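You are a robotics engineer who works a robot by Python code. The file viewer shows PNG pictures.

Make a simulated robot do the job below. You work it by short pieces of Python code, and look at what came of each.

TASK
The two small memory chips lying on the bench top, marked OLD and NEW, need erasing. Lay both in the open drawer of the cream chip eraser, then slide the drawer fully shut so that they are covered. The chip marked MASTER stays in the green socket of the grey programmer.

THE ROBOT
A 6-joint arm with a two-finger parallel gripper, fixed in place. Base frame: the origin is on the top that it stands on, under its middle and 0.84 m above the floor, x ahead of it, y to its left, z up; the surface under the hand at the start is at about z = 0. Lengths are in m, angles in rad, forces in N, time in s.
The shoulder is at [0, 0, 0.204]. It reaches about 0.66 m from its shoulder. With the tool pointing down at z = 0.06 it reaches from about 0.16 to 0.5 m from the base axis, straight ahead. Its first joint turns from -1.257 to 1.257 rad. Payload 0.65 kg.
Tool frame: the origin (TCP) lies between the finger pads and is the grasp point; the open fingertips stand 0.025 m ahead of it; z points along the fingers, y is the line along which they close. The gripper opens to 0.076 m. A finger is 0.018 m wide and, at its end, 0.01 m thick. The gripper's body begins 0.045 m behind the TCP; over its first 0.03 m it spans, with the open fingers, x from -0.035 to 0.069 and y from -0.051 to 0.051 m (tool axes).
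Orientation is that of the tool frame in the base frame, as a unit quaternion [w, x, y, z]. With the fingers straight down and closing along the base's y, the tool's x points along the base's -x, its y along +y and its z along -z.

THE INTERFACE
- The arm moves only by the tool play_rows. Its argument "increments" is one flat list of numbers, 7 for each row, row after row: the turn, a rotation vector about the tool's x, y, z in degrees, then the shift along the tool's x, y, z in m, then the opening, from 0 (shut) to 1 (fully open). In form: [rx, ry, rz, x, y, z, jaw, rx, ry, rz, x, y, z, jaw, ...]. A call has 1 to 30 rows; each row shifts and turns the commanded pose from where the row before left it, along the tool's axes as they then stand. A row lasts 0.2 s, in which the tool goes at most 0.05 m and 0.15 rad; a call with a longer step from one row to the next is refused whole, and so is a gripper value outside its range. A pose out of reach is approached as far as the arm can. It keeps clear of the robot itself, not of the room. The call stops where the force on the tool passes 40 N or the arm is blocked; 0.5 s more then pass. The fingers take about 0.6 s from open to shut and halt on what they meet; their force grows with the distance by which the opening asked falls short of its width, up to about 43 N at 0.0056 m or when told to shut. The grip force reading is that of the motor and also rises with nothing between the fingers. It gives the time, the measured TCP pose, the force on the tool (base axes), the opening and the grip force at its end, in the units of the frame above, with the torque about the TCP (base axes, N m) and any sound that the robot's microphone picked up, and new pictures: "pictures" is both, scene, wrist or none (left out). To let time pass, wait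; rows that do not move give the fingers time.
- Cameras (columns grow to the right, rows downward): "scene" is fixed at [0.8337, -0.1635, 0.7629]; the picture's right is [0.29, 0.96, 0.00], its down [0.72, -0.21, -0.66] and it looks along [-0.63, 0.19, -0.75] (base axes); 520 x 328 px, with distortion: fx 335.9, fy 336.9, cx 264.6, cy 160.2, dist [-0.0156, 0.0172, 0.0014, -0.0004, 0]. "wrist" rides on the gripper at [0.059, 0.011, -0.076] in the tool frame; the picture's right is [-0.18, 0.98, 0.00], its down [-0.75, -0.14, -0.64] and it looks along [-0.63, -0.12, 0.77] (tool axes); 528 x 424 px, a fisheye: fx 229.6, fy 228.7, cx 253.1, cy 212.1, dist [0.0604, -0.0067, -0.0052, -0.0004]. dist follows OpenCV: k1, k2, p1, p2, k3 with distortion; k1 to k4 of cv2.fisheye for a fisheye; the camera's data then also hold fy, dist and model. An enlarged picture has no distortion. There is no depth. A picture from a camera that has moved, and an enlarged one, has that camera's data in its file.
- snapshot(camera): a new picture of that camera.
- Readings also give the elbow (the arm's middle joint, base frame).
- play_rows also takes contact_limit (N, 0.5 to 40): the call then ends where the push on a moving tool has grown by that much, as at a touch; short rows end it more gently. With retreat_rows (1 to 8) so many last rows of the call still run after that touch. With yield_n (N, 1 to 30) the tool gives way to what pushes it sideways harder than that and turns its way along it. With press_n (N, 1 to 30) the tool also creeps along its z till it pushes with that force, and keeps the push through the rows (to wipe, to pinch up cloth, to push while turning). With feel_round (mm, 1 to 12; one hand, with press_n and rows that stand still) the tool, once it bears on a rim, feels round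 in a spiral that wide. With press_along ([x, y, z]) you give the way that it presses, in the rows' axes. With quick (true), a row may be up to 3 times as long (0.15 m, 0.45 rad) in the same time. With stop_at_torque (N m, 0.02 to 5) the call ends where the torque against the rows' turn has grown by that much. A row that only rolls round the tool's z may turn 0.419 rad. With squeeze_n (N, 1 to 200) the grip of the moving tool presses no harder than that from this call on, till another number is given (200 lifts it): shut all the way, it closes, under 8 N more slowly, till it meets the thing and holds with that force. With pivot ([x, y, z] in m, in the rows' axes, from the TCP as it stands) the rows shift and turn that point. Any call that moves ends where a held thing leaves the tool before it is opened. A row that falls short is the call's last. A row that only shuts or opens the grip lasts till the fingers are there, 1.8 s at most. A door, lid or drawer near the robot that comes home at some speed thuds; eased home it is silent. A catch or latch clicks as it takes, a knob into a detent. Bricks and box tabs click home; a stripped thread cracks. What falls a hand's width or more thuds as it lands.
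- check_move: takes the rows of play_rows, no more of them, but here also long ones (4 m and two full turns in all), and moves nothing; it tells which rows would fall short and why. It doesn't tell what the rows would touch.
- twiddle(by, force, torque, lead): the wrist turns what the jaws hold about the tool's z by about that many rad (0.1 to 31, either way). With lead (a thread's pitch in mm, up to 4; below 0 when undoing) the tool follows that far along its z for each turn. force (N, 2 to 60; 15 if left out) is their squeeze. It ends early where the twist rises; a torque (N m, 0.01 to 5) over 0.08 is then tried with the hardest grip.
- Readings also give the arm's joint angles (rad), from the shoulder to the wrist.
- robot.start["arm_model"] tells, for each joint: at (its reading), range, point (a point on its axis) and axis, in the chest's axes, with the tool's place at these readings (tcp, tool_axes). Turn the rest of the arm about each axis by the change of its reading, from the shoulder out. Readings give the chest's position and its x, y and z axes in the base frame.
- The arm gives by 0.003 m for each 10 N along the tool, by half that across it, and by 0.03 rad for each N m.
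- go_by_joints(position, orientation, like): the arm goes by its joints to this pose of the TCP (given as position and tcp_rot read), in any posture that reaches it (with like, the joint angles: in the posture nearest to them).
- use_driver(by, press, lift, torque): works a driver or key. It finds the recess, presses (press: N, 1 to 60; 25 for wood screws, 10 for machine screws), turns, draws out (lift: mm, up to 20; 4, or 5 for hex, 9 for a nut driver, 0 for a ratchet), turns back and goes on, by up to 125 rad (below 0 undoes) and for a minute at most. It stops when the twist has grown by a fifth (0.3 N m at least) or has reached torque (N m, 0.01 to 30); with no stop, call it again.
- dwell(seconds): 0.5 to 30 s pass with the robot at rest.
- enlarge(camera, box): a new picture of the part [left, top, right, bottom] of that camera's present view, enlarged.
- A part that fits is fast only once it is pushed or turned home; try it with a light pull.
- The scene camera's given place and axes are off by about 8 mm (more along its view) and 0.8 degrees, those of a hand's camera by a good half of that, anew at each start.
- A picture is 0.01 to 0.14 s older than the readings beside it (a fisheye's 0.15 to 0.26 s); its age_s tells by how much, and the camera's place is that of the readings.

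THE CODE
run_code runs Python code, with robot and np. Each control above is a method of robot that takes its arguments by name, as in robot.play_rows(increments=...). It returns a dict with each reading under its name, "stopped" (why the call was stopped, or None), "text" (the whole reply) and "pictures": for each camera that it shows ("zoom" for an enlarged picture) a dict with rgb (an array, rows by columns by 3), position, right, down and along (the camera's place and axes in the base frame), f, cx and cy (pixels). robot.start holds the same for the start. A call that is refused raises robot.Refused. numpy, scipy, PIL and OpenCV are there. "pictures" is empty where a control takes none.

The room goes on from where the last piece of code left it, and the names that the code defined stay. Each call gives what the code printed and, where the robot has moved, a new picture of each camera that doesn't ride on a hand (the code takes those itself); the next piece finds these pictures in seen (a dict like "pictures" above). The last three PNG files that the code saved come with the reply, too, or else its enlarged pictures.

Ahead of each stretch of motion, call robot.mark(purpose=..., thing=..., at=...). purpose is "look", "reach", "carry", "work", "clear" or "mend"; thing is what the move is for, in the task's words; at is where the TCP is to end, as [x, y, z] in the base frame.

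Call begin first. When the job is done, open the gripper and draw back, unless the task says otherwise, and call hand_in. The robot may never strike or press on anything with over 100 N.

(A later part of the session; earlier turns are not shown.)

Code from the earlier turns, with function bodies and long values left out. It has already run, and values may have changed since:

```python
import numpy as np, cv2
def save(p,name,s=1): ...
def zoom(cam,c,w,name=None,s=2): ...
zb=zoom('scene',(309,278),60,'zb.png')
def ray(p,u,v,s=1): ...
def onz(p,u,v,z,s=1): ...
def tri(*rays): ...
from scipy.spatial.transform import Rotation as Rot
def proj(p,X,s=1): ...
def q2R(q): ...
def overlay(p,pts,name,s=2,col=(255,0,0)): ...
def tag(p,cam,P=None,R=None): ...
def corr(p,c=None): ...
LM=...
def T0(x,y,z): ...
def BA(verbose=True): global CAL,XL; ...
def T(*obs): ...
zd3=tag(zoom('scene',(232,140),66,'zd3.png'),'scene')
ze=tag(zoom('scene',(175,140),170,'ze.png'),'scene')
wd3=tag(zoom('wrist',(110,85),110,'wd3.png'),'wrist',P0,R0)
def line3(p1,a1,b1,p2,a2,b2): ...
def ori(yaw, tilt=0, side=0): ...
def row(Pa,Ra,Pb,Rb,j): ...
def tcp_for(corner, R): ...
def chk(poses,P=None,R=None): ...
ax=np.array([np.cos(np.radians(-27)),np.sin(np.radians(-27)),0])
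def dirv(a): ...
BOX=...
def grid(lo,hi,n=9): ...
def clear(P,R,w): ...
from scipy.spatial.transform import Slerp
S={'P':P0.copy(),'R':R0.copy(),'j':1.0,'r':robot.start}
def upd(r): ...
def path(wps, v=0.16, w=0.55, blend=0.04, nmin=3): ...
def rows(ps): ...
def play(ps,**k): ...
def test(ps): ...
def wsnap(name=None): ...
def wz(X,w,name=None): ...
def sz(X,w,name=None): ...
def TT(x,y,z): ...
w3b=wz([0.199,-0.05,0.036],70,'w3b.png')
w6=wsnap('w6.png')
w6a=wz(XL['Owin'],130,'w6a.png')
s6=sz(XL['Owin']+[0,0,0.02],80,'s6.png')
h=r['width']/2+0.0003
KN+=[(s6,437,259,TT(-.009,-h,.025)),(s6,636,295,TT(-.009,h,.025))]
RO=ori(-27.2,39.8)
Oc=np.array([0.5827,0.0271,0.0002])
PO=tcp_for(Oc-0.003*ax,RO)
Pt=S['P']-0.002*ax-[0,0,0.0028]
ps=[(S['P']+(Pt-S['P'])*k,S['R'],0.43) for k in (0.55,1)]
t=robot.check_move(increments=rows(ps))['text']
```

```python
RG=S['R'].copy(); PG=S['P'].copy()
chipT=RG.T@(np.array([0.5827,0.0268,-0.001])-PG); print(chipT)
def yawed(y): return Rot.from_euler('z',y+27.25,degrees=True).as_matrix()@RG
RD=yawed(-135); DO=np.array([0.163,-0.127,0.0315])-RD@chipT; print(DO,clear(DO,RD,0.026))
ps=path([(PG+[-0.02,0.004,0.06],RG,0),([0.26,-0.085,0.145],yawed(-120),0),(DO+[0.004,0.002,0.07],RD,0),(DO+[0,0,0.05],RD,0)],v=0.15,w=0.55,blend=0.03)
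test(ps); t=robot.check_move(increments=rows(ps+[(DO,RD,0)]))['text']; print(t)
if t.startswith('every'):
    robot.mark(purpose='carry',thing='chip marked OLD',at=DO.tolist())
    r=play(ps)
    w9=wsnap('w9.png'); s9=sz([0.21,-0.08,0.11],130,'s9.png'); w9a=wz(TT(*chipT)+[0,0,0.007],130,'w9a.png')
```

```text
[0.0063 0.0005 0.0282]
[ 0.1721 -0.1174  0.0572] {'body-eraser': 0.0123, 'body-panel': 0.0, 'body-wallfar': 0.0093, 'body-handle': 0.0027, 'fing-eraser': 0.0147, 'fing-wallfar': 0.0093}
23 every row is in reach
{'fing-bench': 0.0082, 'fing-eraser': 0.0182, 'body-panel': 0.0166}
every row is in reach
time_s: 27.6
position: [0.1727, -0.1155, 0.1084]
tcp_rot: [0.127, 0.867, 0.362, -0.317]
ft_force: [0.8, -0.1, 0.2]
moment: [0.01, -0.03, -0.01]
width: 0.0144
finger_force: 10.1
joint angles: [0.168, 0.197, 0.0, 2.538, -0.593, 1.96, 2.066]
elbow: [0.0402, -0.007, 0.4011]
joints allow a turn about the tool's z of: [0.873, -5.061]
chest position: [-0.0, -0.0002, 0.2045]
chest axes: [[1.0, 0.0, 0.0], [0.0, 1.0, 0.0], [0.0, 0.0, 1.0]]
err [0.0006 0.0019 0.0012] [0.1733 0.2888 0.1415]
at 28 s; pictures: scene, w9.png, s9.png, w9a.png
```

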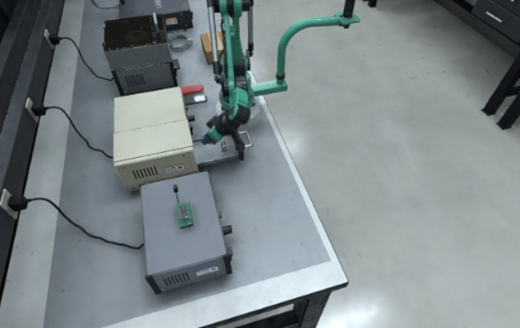

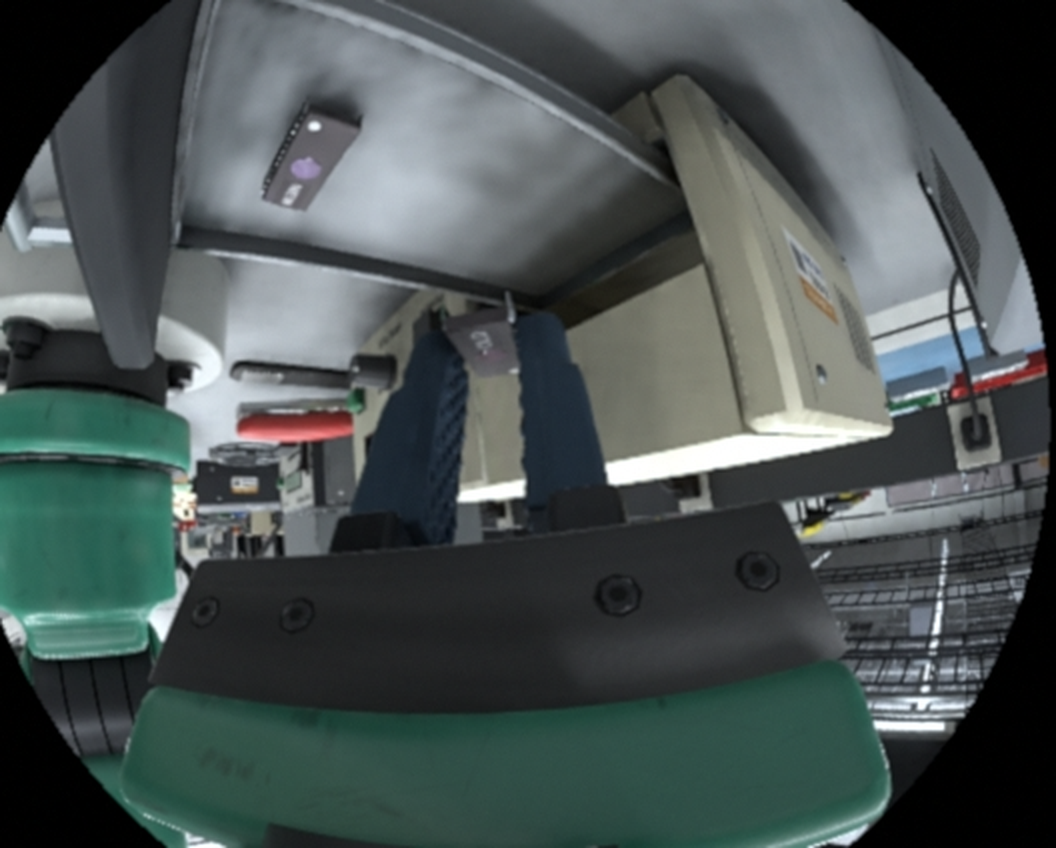

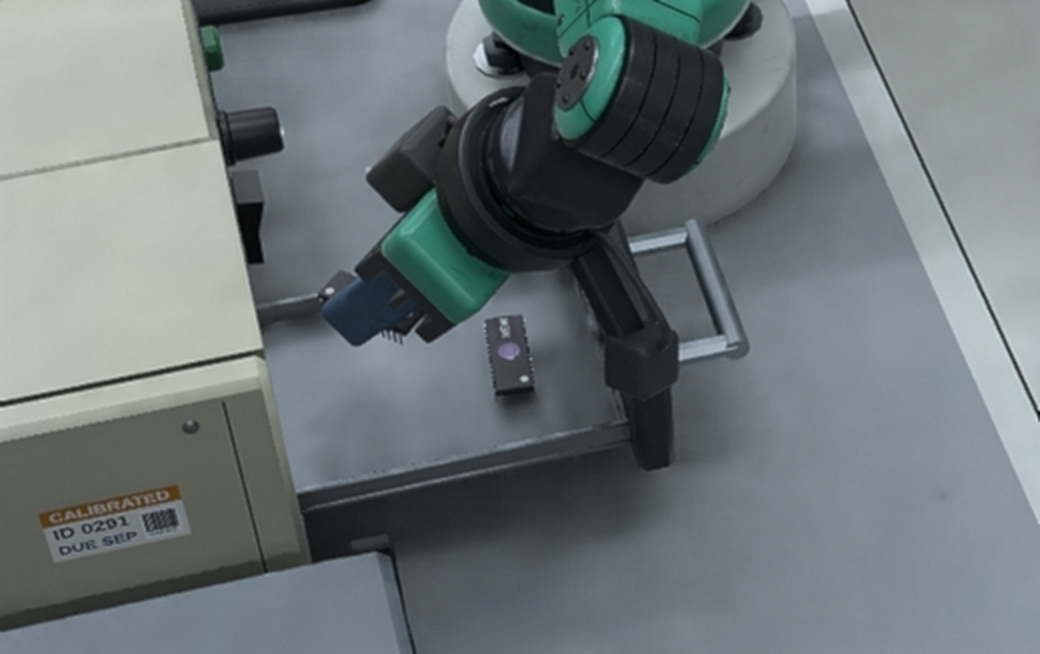

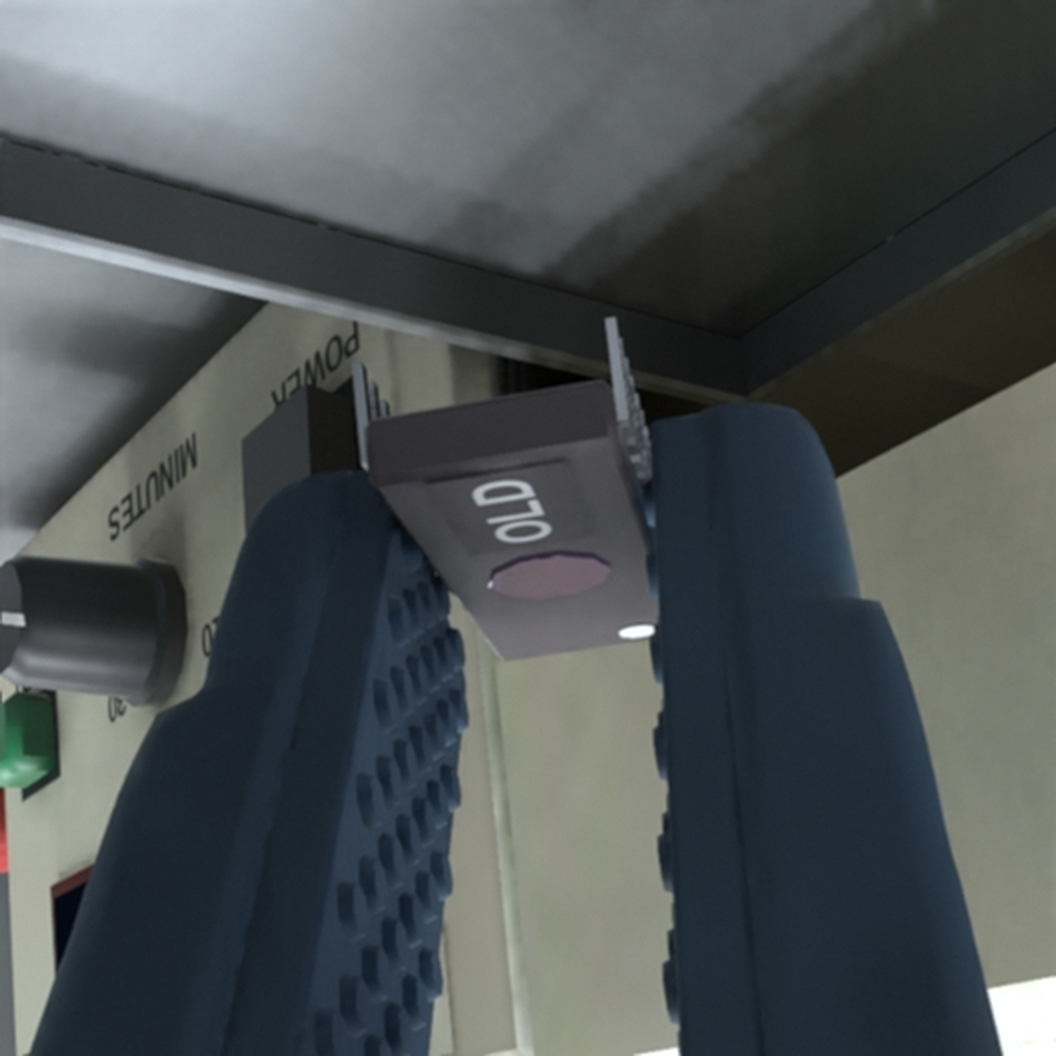

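```python
rng=np.random.default_rng(0); U=rng.normal(size=(300,3));U/=np.linalg.norm(U,axis=1)[:,None]
camc=np.array([0.063,0.012,-0.083])
HP={'cam':camc+0.02*U,'brk':np.vstack([np.array([0.02,0.004,-0.088])*(1-k)+camc*k+0.013*U[:80] for k in np.linspace(0,1,6)]),
'body':grid([-.02,-.042,-.08],[.02,.042,-.045],11),'box':grid([-.036,-.016,-.10],[-.015,.016,-.05],5)}
BOX['NEW']=([0.135,-0.090,0.03],[0.174,-0.069,0.0395])
BOX['wallfar']=([0.1975,-0.165,0.028],[0.201,-0.044,0.041]);BOX['wallnear']=([0.104,-0.165,0.028],[0.108,-0.044,0.041])
def clear(P,R,w):
    parts=dict(HP);parts['fing']=np.vstack([grid([-.009,s*w/2,0],[.009,s*(w/2+.01),.025]) for s in(-1,1)]+[grid([-.009,s*w/2,-.045],[.009,s*(w/2+.013),0.005]) for s in(-1,1)])
    out={}
    for k,pts in parts.items():
        X=P+pts@R.T
        for n,(lo,hi) in BOX.items():
            d=np.linalg.norm(np.maximum(0,np.maximum(np.array(lo)-X,X-np.array(hi))),axis=1).min()
            if d<0.02: out[k+'-'+n]=round(float(d),4)
    return out
overlay(corr(s9),S['P']+np.vstack([HP['cam'],HP['body'][::7]])@S['R'].T,'ov.png')
print(clear(DO,RD,0.026))
```

```text
{'body-panel': 0.0099, 'fing-eraser': 0.0147, 'fing-wallfar': 0.0079, 'fing-NEW': 0.0104}
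at 28 s; pictures: ov.png
```

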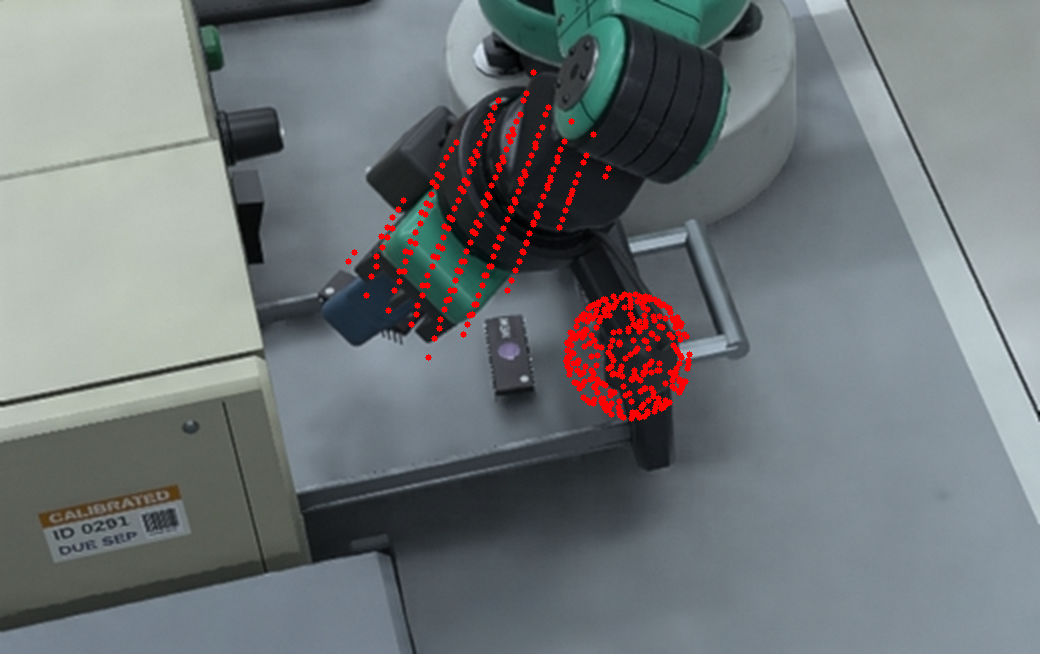

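```python
robot.mark(purpose='carry',thing='chip marked OLD',at=DO.tolist())
zs=[0.105,0.100,0.095,0.090,0.085,0.080,0.075,0.070,0.0655,0.062,0.060,0.0588,0.0578,0.0568,0.0558,0.0548,0.0538]
Pa=S['P'].copy()
ps=[]
for i,z in enumerate(zs):
    k=min(1,(i+1)/8); p=Pa*(1-k)+DO*k; p[2]=z; ps.append((p,S['R'],0))
test(ps)
r=play(ps,contact_limit=2.5)
w10=wsnap('w10.png'); s10=sz([0.17,-0.10,0.05],80,'s10.png'); w10a=wz(TT(*chipT)+[0,0,0.007],130,'w10a.png')
```

```text
17 every row is in reach
{'fing-eraser': 0.0182, 'body-panel': 0.0084, 'fing-wallfar': 0.0086, 'fing-NEW': 0.011}
time_s: 31.0
position: [0.1714, -0.1174, 0.0576]
tcp_rot: [0.127, 0.867, 0.362, -0.317]
ft_force: [0.0, 0.0, 0.7]
moment: [-0.02, 0.0, 0.01]
width: 0.0144
finger_force: 10.2
joint angles: [0.178, 0.522, 0.0, 2.875, -0.597, 1.953, 2.056]
elbow: [0.0973, -0.018, 0.377]
joints allow a turn about the tool's z of: [0.873, -5.061]
chest position: [-0.0, -0.0002, 0.2045]
chest axes: [[1.0, 0.0, 0.0], [0.0, 1.0, 0.0], [0.0, 0.0, 1.0]]
stopped in row 14: the force on the tool changed by as much as was asked; the commanded pose now lies on the row's line, as far along as the tool got
err [-0.0007  0.      0.0038] [0. 0. 0.]
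at 31 s; pictures: scene, w10.png, s10.png, w10a.png
```

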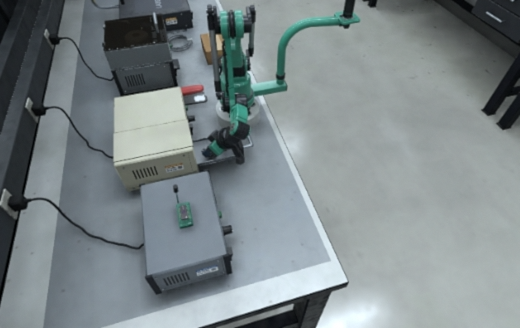

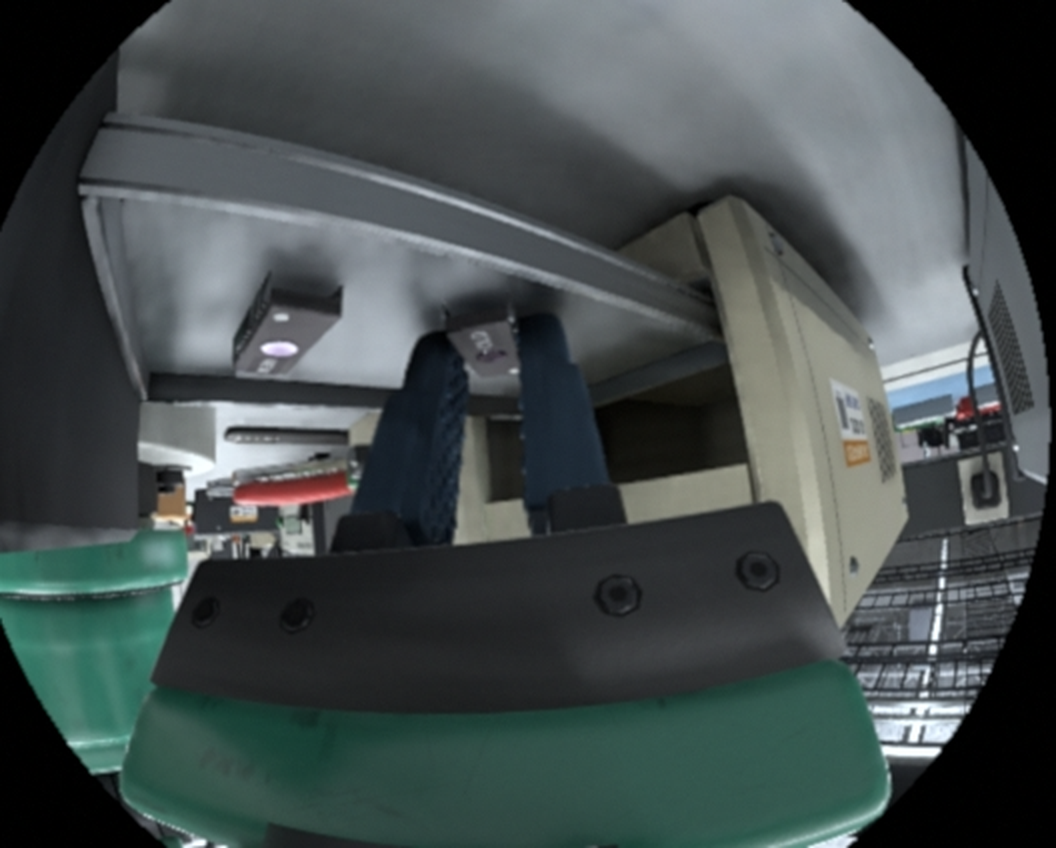

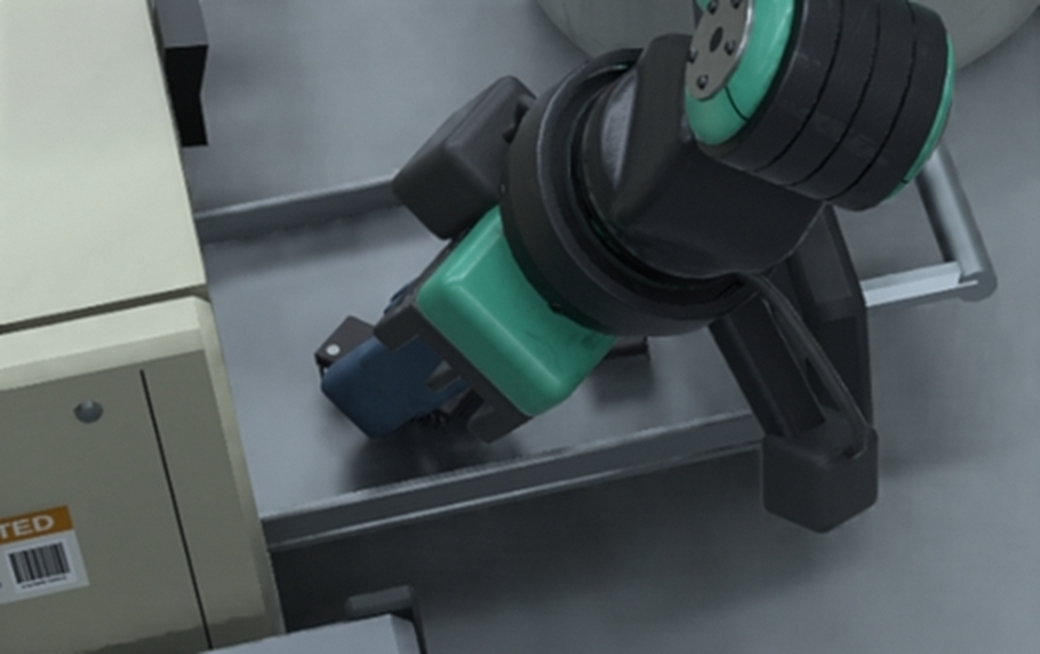

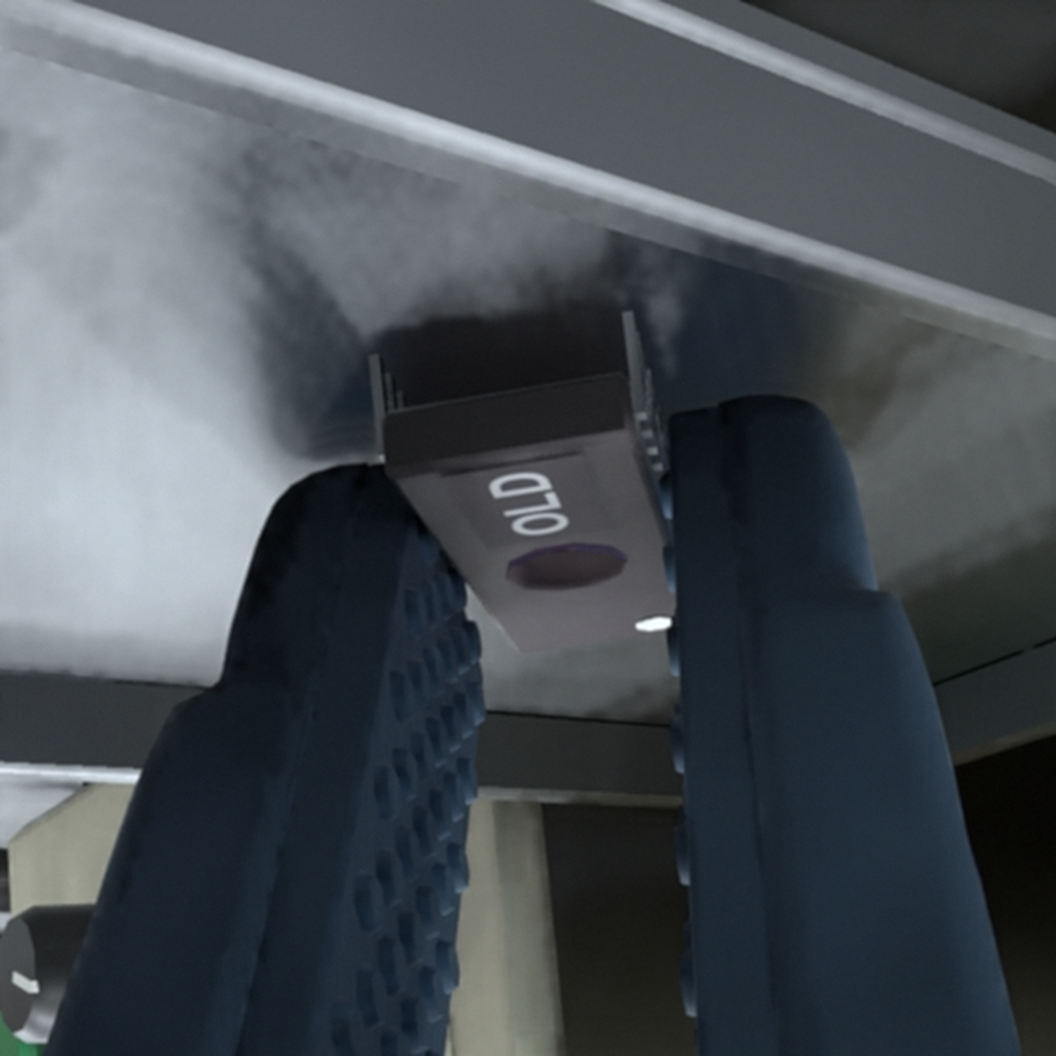

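```python
RP=Rot.from_euler('y',10,degrees=True).as_matrix()@ori(-90)
tip=np.array([0.153,0.028,0.037]); PP=tip-RP@np.array([0,0,0.025]); print(PP)
up=S['P']+[0.003,0.008,0.062]
ps1=[(S['P'],S['R'],0.33)]; S['j']=0.33
ps1+=path([(S['P']+[0,0,0.02],S['R'],0.33),(up,S['R'],0.33)],blend=0.01)
keep=dict(S); S['P']=up
def toHandle(): return path([([0.168,-0.06,0.14],Slerp([0,1],Rot.from_matrix([S['R'],RP]))(0.45).as_matrix(),0.33),([PP[0]+0.002,PP[1]+0.002,0.128],RP,0.33),(PP,RP,0.33)],blend=0.03)
ps2=toHandle(); S.update(keep)
test(ps1+ps2)
t=robot.check_move(increments=rows(ps1+ps2+[(PP-[0,0.03,0],RP,0.33),(PP-[0,0.14,0],RP,0.33)]))['text'];print(t)
if t.startswith('every'):
    robot.mark(purpose='clear',thing='chip marked OLD',at=up.tolist())
    r=play(ps1)
    w11=wsnap('w11.png')
    robot.mark(purpose='reach',thing='drawer of the chip eraser',at=PP.tolist())
    r=play(toHandle())
    w12=wsnap('w12.png'); s12=sz([0.155,-0.06,0.05],100,'s12.png')
```

```text
[0.1573 0.028  0.0616]
19 every row is in reach
{'body-panel': 0.0102, 'fing-eraser': 0.015, 'fing-wallfar': 0.0087, 'fing-NEW': 0.011, 'fing-handle': 0.013}
every row is in reach
time_s: 32.7
position: [0.1739, -0.1125, 0.1174]
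tcp_rot: [0.127, 0.867, 0.362, -0.317]
ft_force: [0.4, -0.2, 0.2]
moment: [0.05, 0.0, -0.02]
width: 0.0253
finger_force: 0.0
joint angles: [0.15, 0.141, 0.0, 2.468, -0.586, 1.969, 2.08]
elbow: [0.0276, -0.0047, 0.4014]
joints allow a turn about the tool's z of: [0.873, -5.061]
chest position: [-0.0, -0.0002, 0.2045]
chest axes: [[1.0, 0.0, 0.0], [0.0, 1.0, 0.0], [0.0, 0.0, 1.0]]
err [-0.0005 -0.0031 -0.0022] [ 0. -0. -0.]
time_s: 35.9
position: [0.1597, 0.0298, 0.0631]
tcp_rot: [-0.061, 0.706, 0.702, -0.062]
ft_force: [-0.4, -0.8, 0.0]
moment: [0.0, 0.04, 0.02]
width: 0.0253
finger_force: 0.1
joint angles: [-0.159, -0.012, 0.0, 2.66, 0.026, 1.74, 1.737]
elbow: [-0.0021, -0.0006, 0.4005]
joints allow a turn about the tool's z of: [1.222, -4.712]
chest position: [-0.0, -0.0002, 0.2045]
chest axes: [[1.0, 0.0, 0.0], [0.0, 1.0, 0.0], [0.0, 0.0, 1.0]]
err [0.0024 0.0018 0.0015] [-0.109  -0.0149 -0.316 ]
at 36 s; pictures: scene, w11.png, w12.png, s12.png
```

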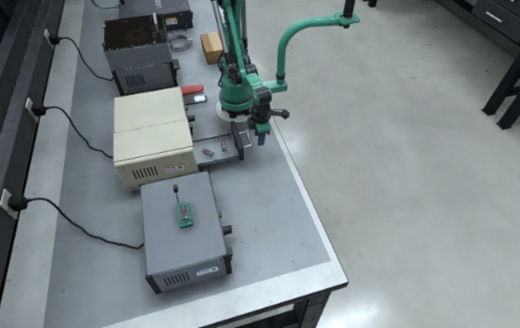

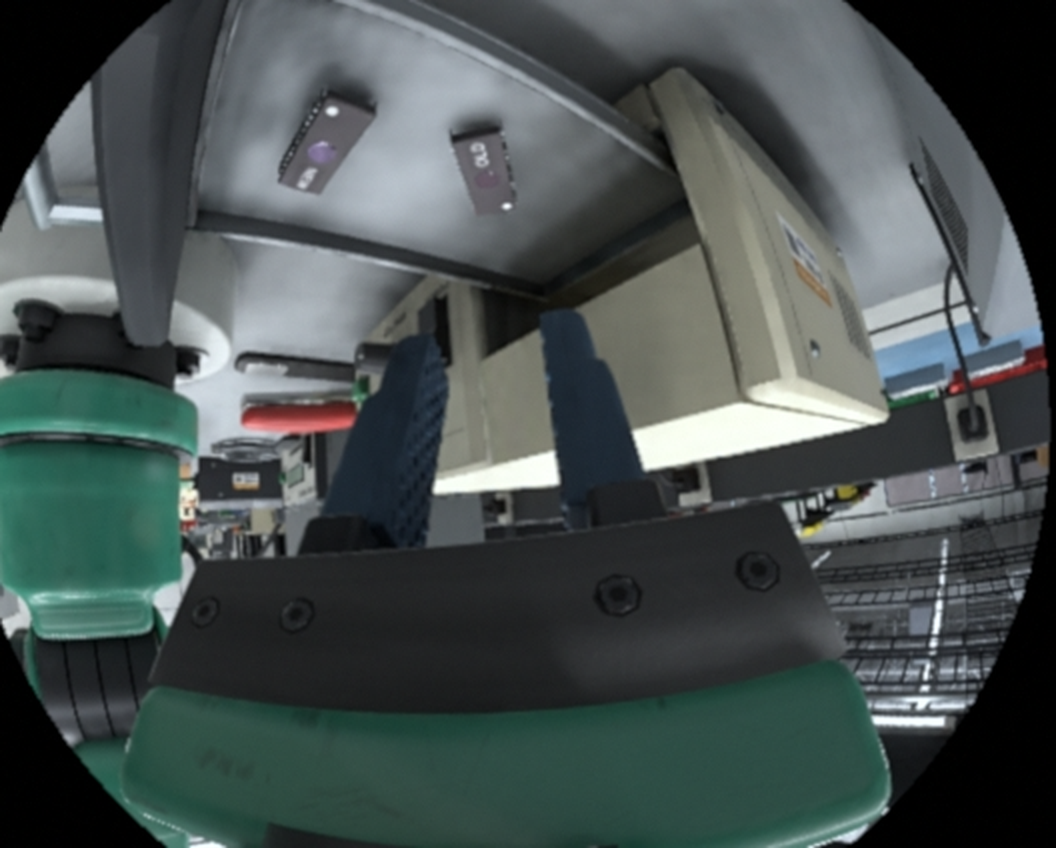

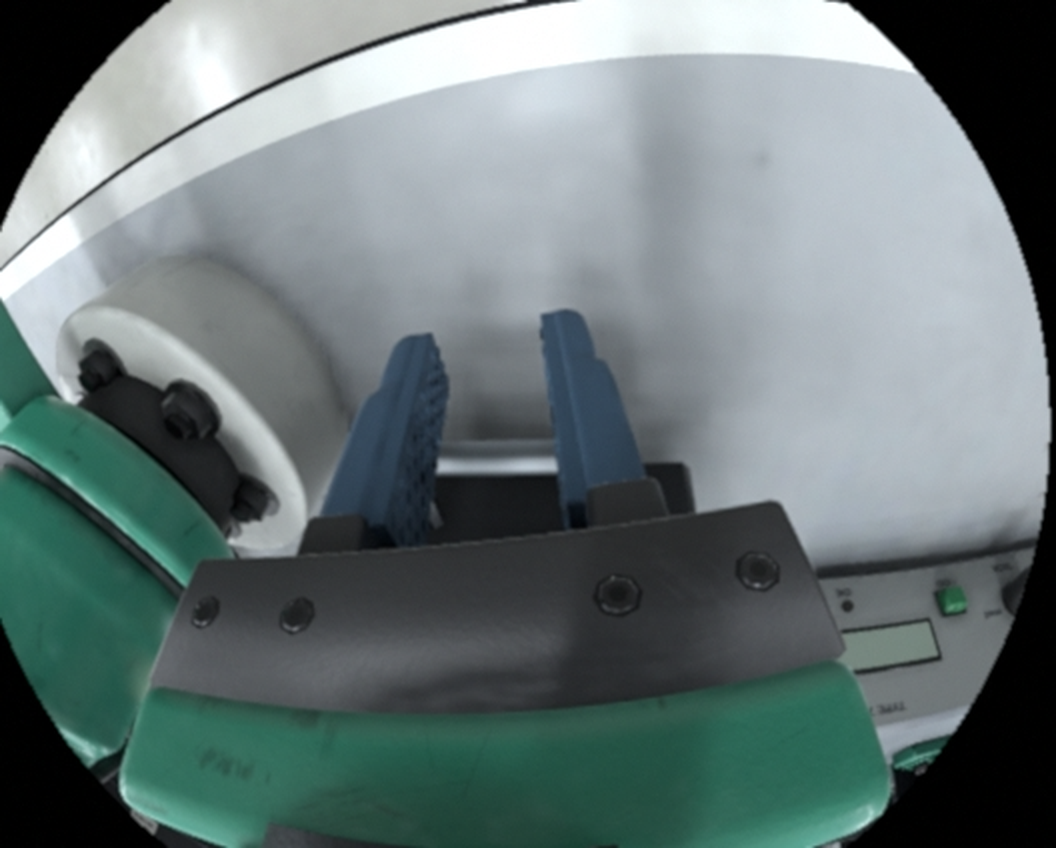

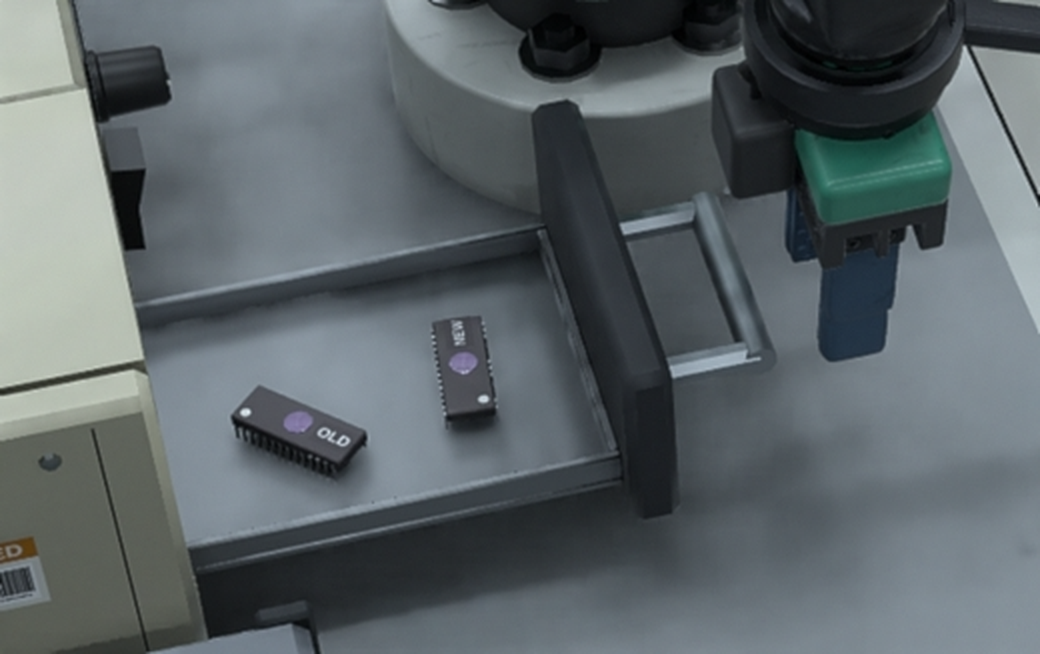

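```python
Pa=S['P'].copy()
ys=[Pa[1]-0.003]+list(np.linspace(Pa[1]-0.003,-0.094,13)[1:])+[-0.098,-0.101,-0.103,-0.1045,-0.106,-0.1075,-0.109,-0.1105,-0.112]
ps=[(np.array([Pa[0]-0.001*min(1,i/3),y,Pa[2]]),S['R'],0.33) for i,y in enumerate(ys)]
print(robot.check_move(increments=rows(ps))['text'])
robot.mark(purpose='work',thing='drawer of the chip eraser',at=[0.1587,-0.106,0.063])
r=play(ps,contact_limit=9)
w13=wsnap('w13.png'); s13=sz([0.155,-0.14,0.06],80,'s13.png')
```

```text
every row is in reach
time_s: 42.8
position: [0.1576, -0.1065, 0.0634]
tcp_rot: [-0.063, 0.706, 0.703, -0.06]
ft_force: [-0.4, 1.6, 0.1]
moment: [0.01, -0.02, 0.04]
width: 0.0253
finger_force: 0.0
joint angles: [0.52, 0.103, 0.0, 2.648, -0.084, 1.721, 1.047]
elbow: [0.019, -0.0083, 0.4014]
joints allow a turn about the tool's z of: [1.92, -4.014]
chest position: [-0.0, -0.0002, 0.2045]
chest axes: [[1.0, 0.0, 0.0], [0.0, 1.0, 0.0], [0.0, 0.0, 1.0]]
heard: click
stopped in row 20: the force on the tool changed by as much as was asked; the commanded pose now lies on the row's line, as far along as the tool got
err [-0.0011  0.0055  0.0003] [ 0.33   -0.0079  0.0527]
at 43 s; pictures: scene, w13.png, s13.png
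```

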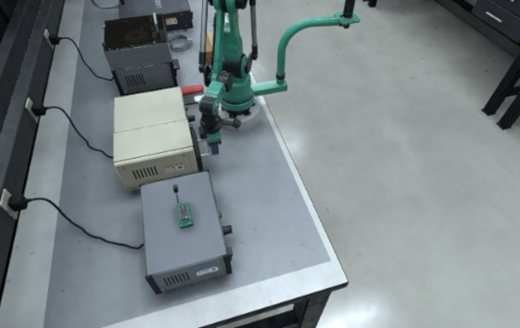

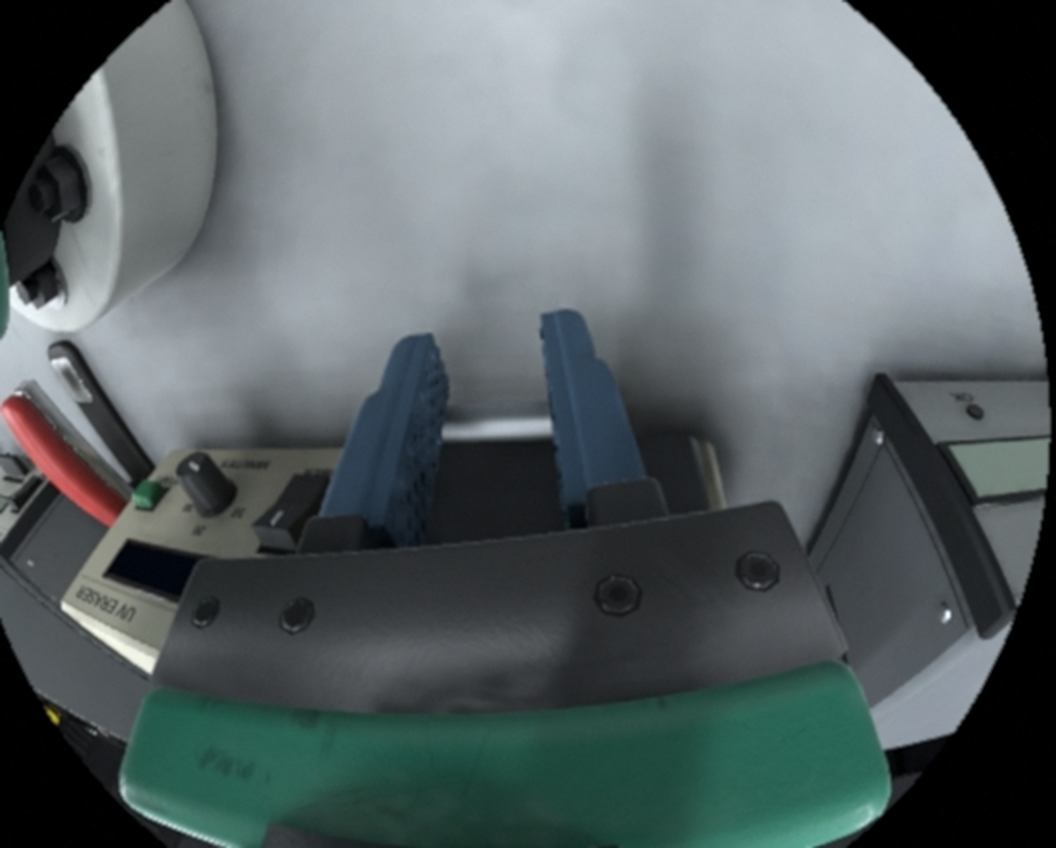

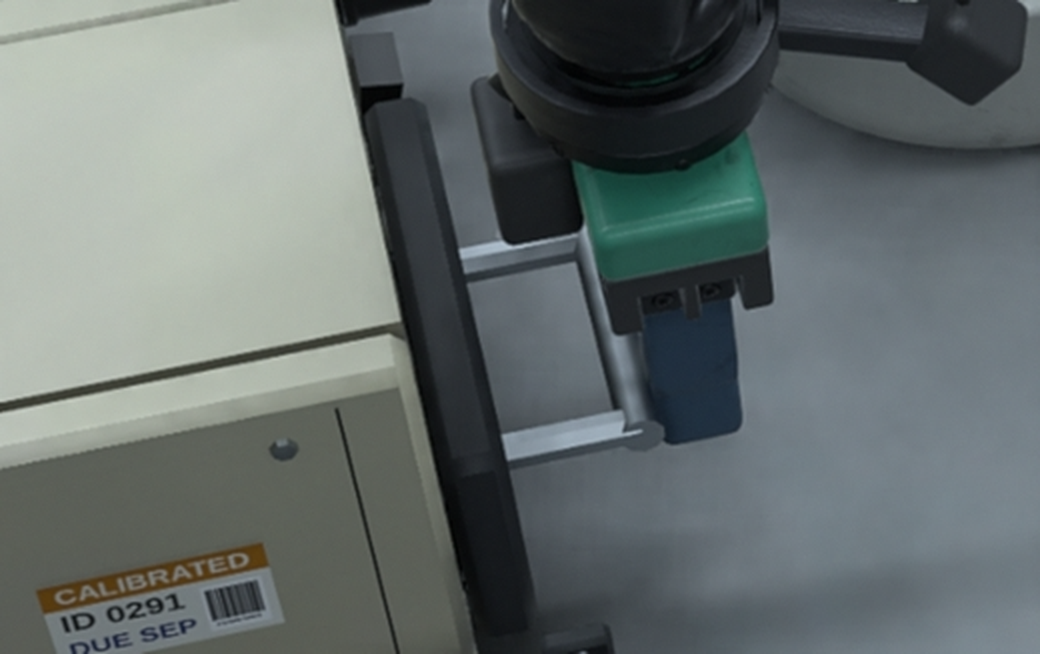

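```python
hE=onz(corr(s13),645,436,XL['hEnd'][2],2); print('handle travel',hE-XL['hEnd'])
print('panel back was',T((w3b,645,562),(zd3,620,552))[0],'eraser front',T((ze,629,364),(wd3,371,876))[0],'now',onz(corr(s13),402,322,0.1185,2))
if abs(hE[1]-XL['hEnd'][1])>0.119:
    end=np.array([0.20,-0.03,0.17])
    ps=path([(S['P']+[0.002,0.025,0.004],S['R'],0.4),(end,S['R'],1.0)],blend=0.02); test(ps)
    robot.mark(purpose='clear',thing='drawer of the chip eraser',at=end.tolist())
    r=play(ps)
    w14=wz([0.15,-0.16,0.05],170,'w14.png'); s14=sz([0.155,-0.14,0.06],80,'s14.png'); s15=tag(zoom('scene',(184,213),60,'s15.png'),'scene')
```

```text
handle travel [ 0.0003 -0.1201  0.    ]
panel back was [ 0.1991 -0.0445  0.0403] eraser front [ 0.2053 -0.1648  0.1184] now [ 0.2044 -0.1643  0.1185]
7 every row is in reach
{'fing-wallfar': 0.0147, 'fing-NEW': 0.0, 'fing-panel': 0.0086}
time_s: 44.6
position: [0.2004, -0.0291, 0.1699]
tcp_rot: [-0.061, 0.705, 0.704, -0.061]
ft_force: [-1.0, -1.0, -0.1]
moment: [0.0, -0.01, -0.03]
width: 0.076
finger_force: 0.1
joint angles: [0.129, -0.297, 0.0, 1.887, -0.023, 1.744, 1.442]
elbow: [-0.0579, 0.009, 0.3955]
joints allow a turn about the tool's z of: [1.571, -4.363]
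chest position: [-0.0, -0.0002, 0.2045]
chest axes: [[1.0, 0.0, 0.0], [0.0, 1.0, 0.0], [0.0, 0.0, 1.0]]
err [ 0.0004  0.0009 -0.0001] [-0.2282 -0.0805  0.1824]
at 45 s; pictures: scene, w14.png, s14.png, s15.png
```

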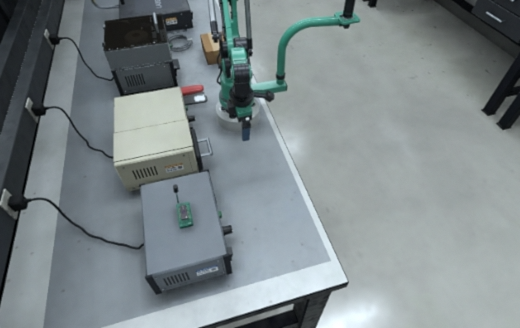

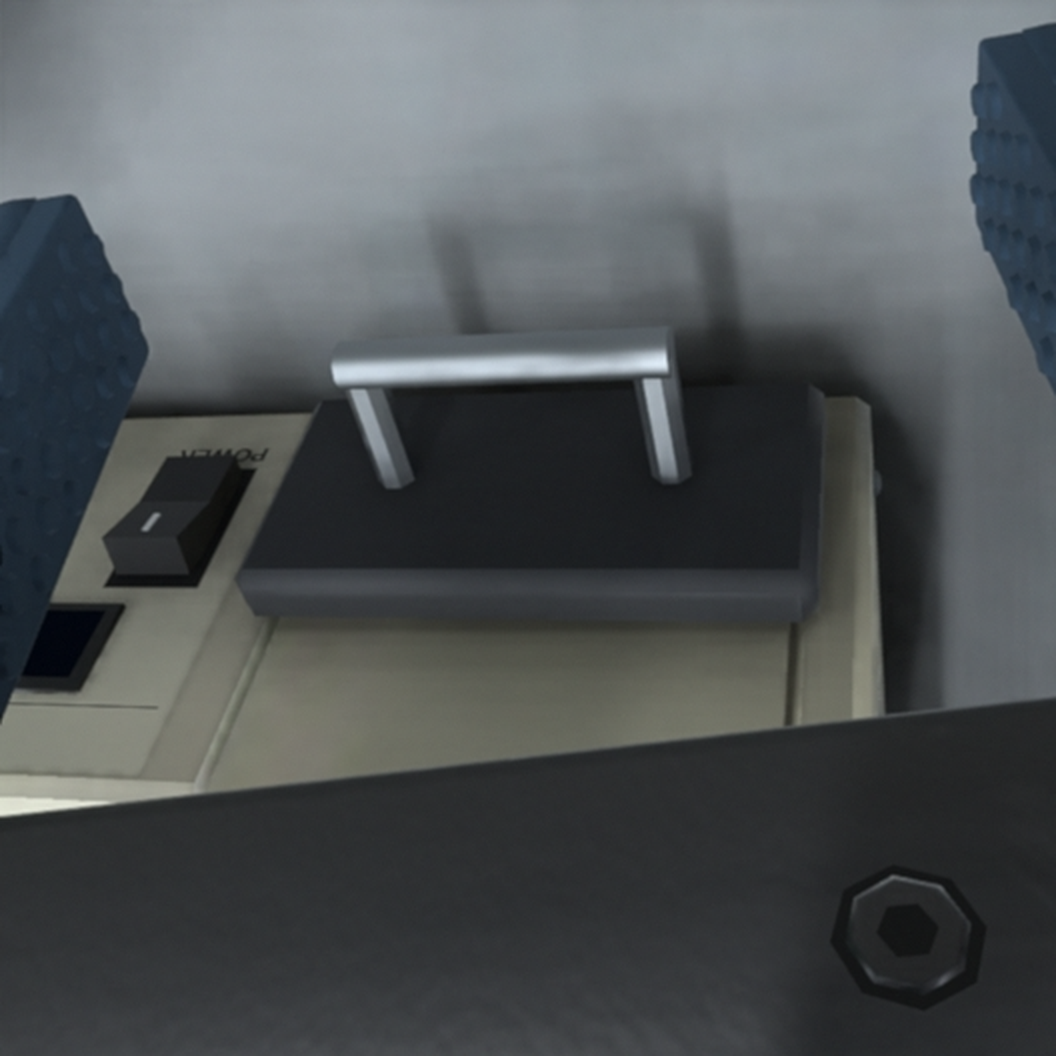

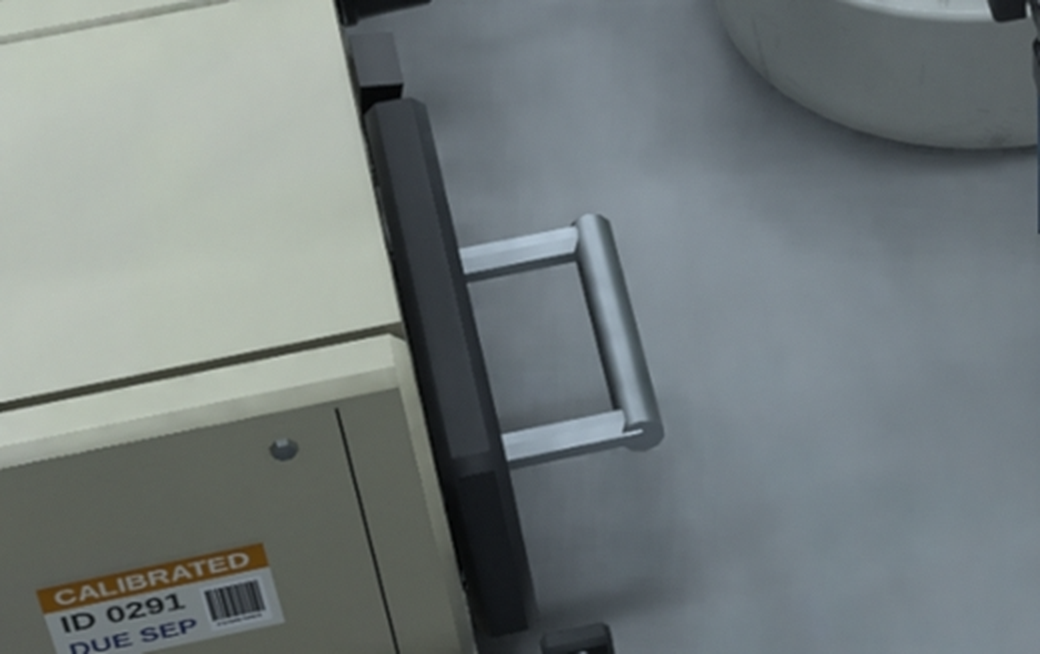

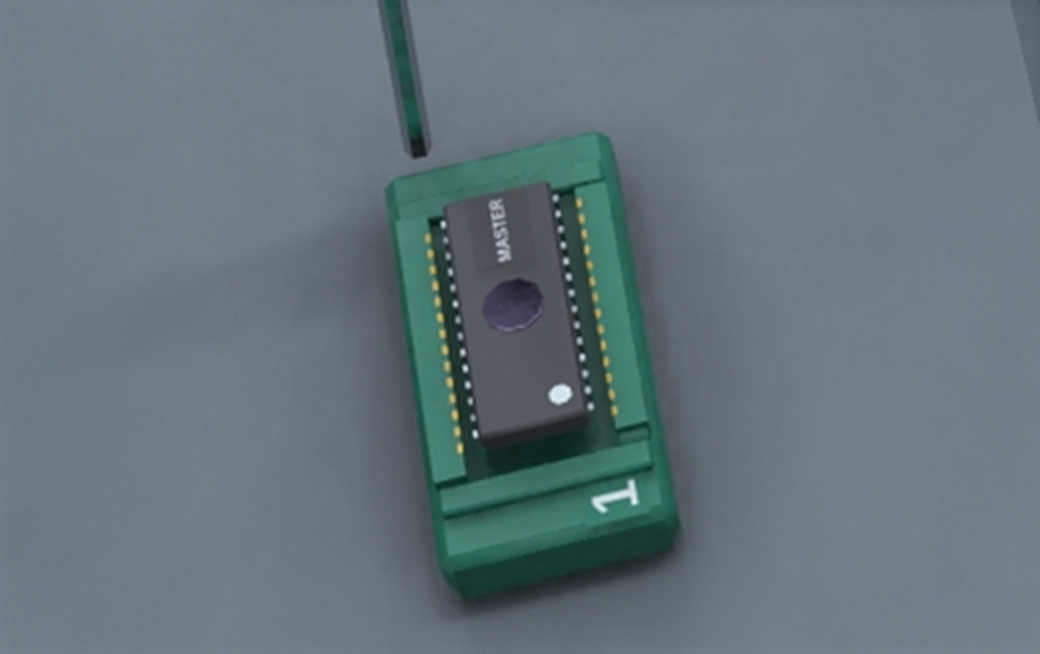

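Request:
hand_in()

```text
Handed in.
```

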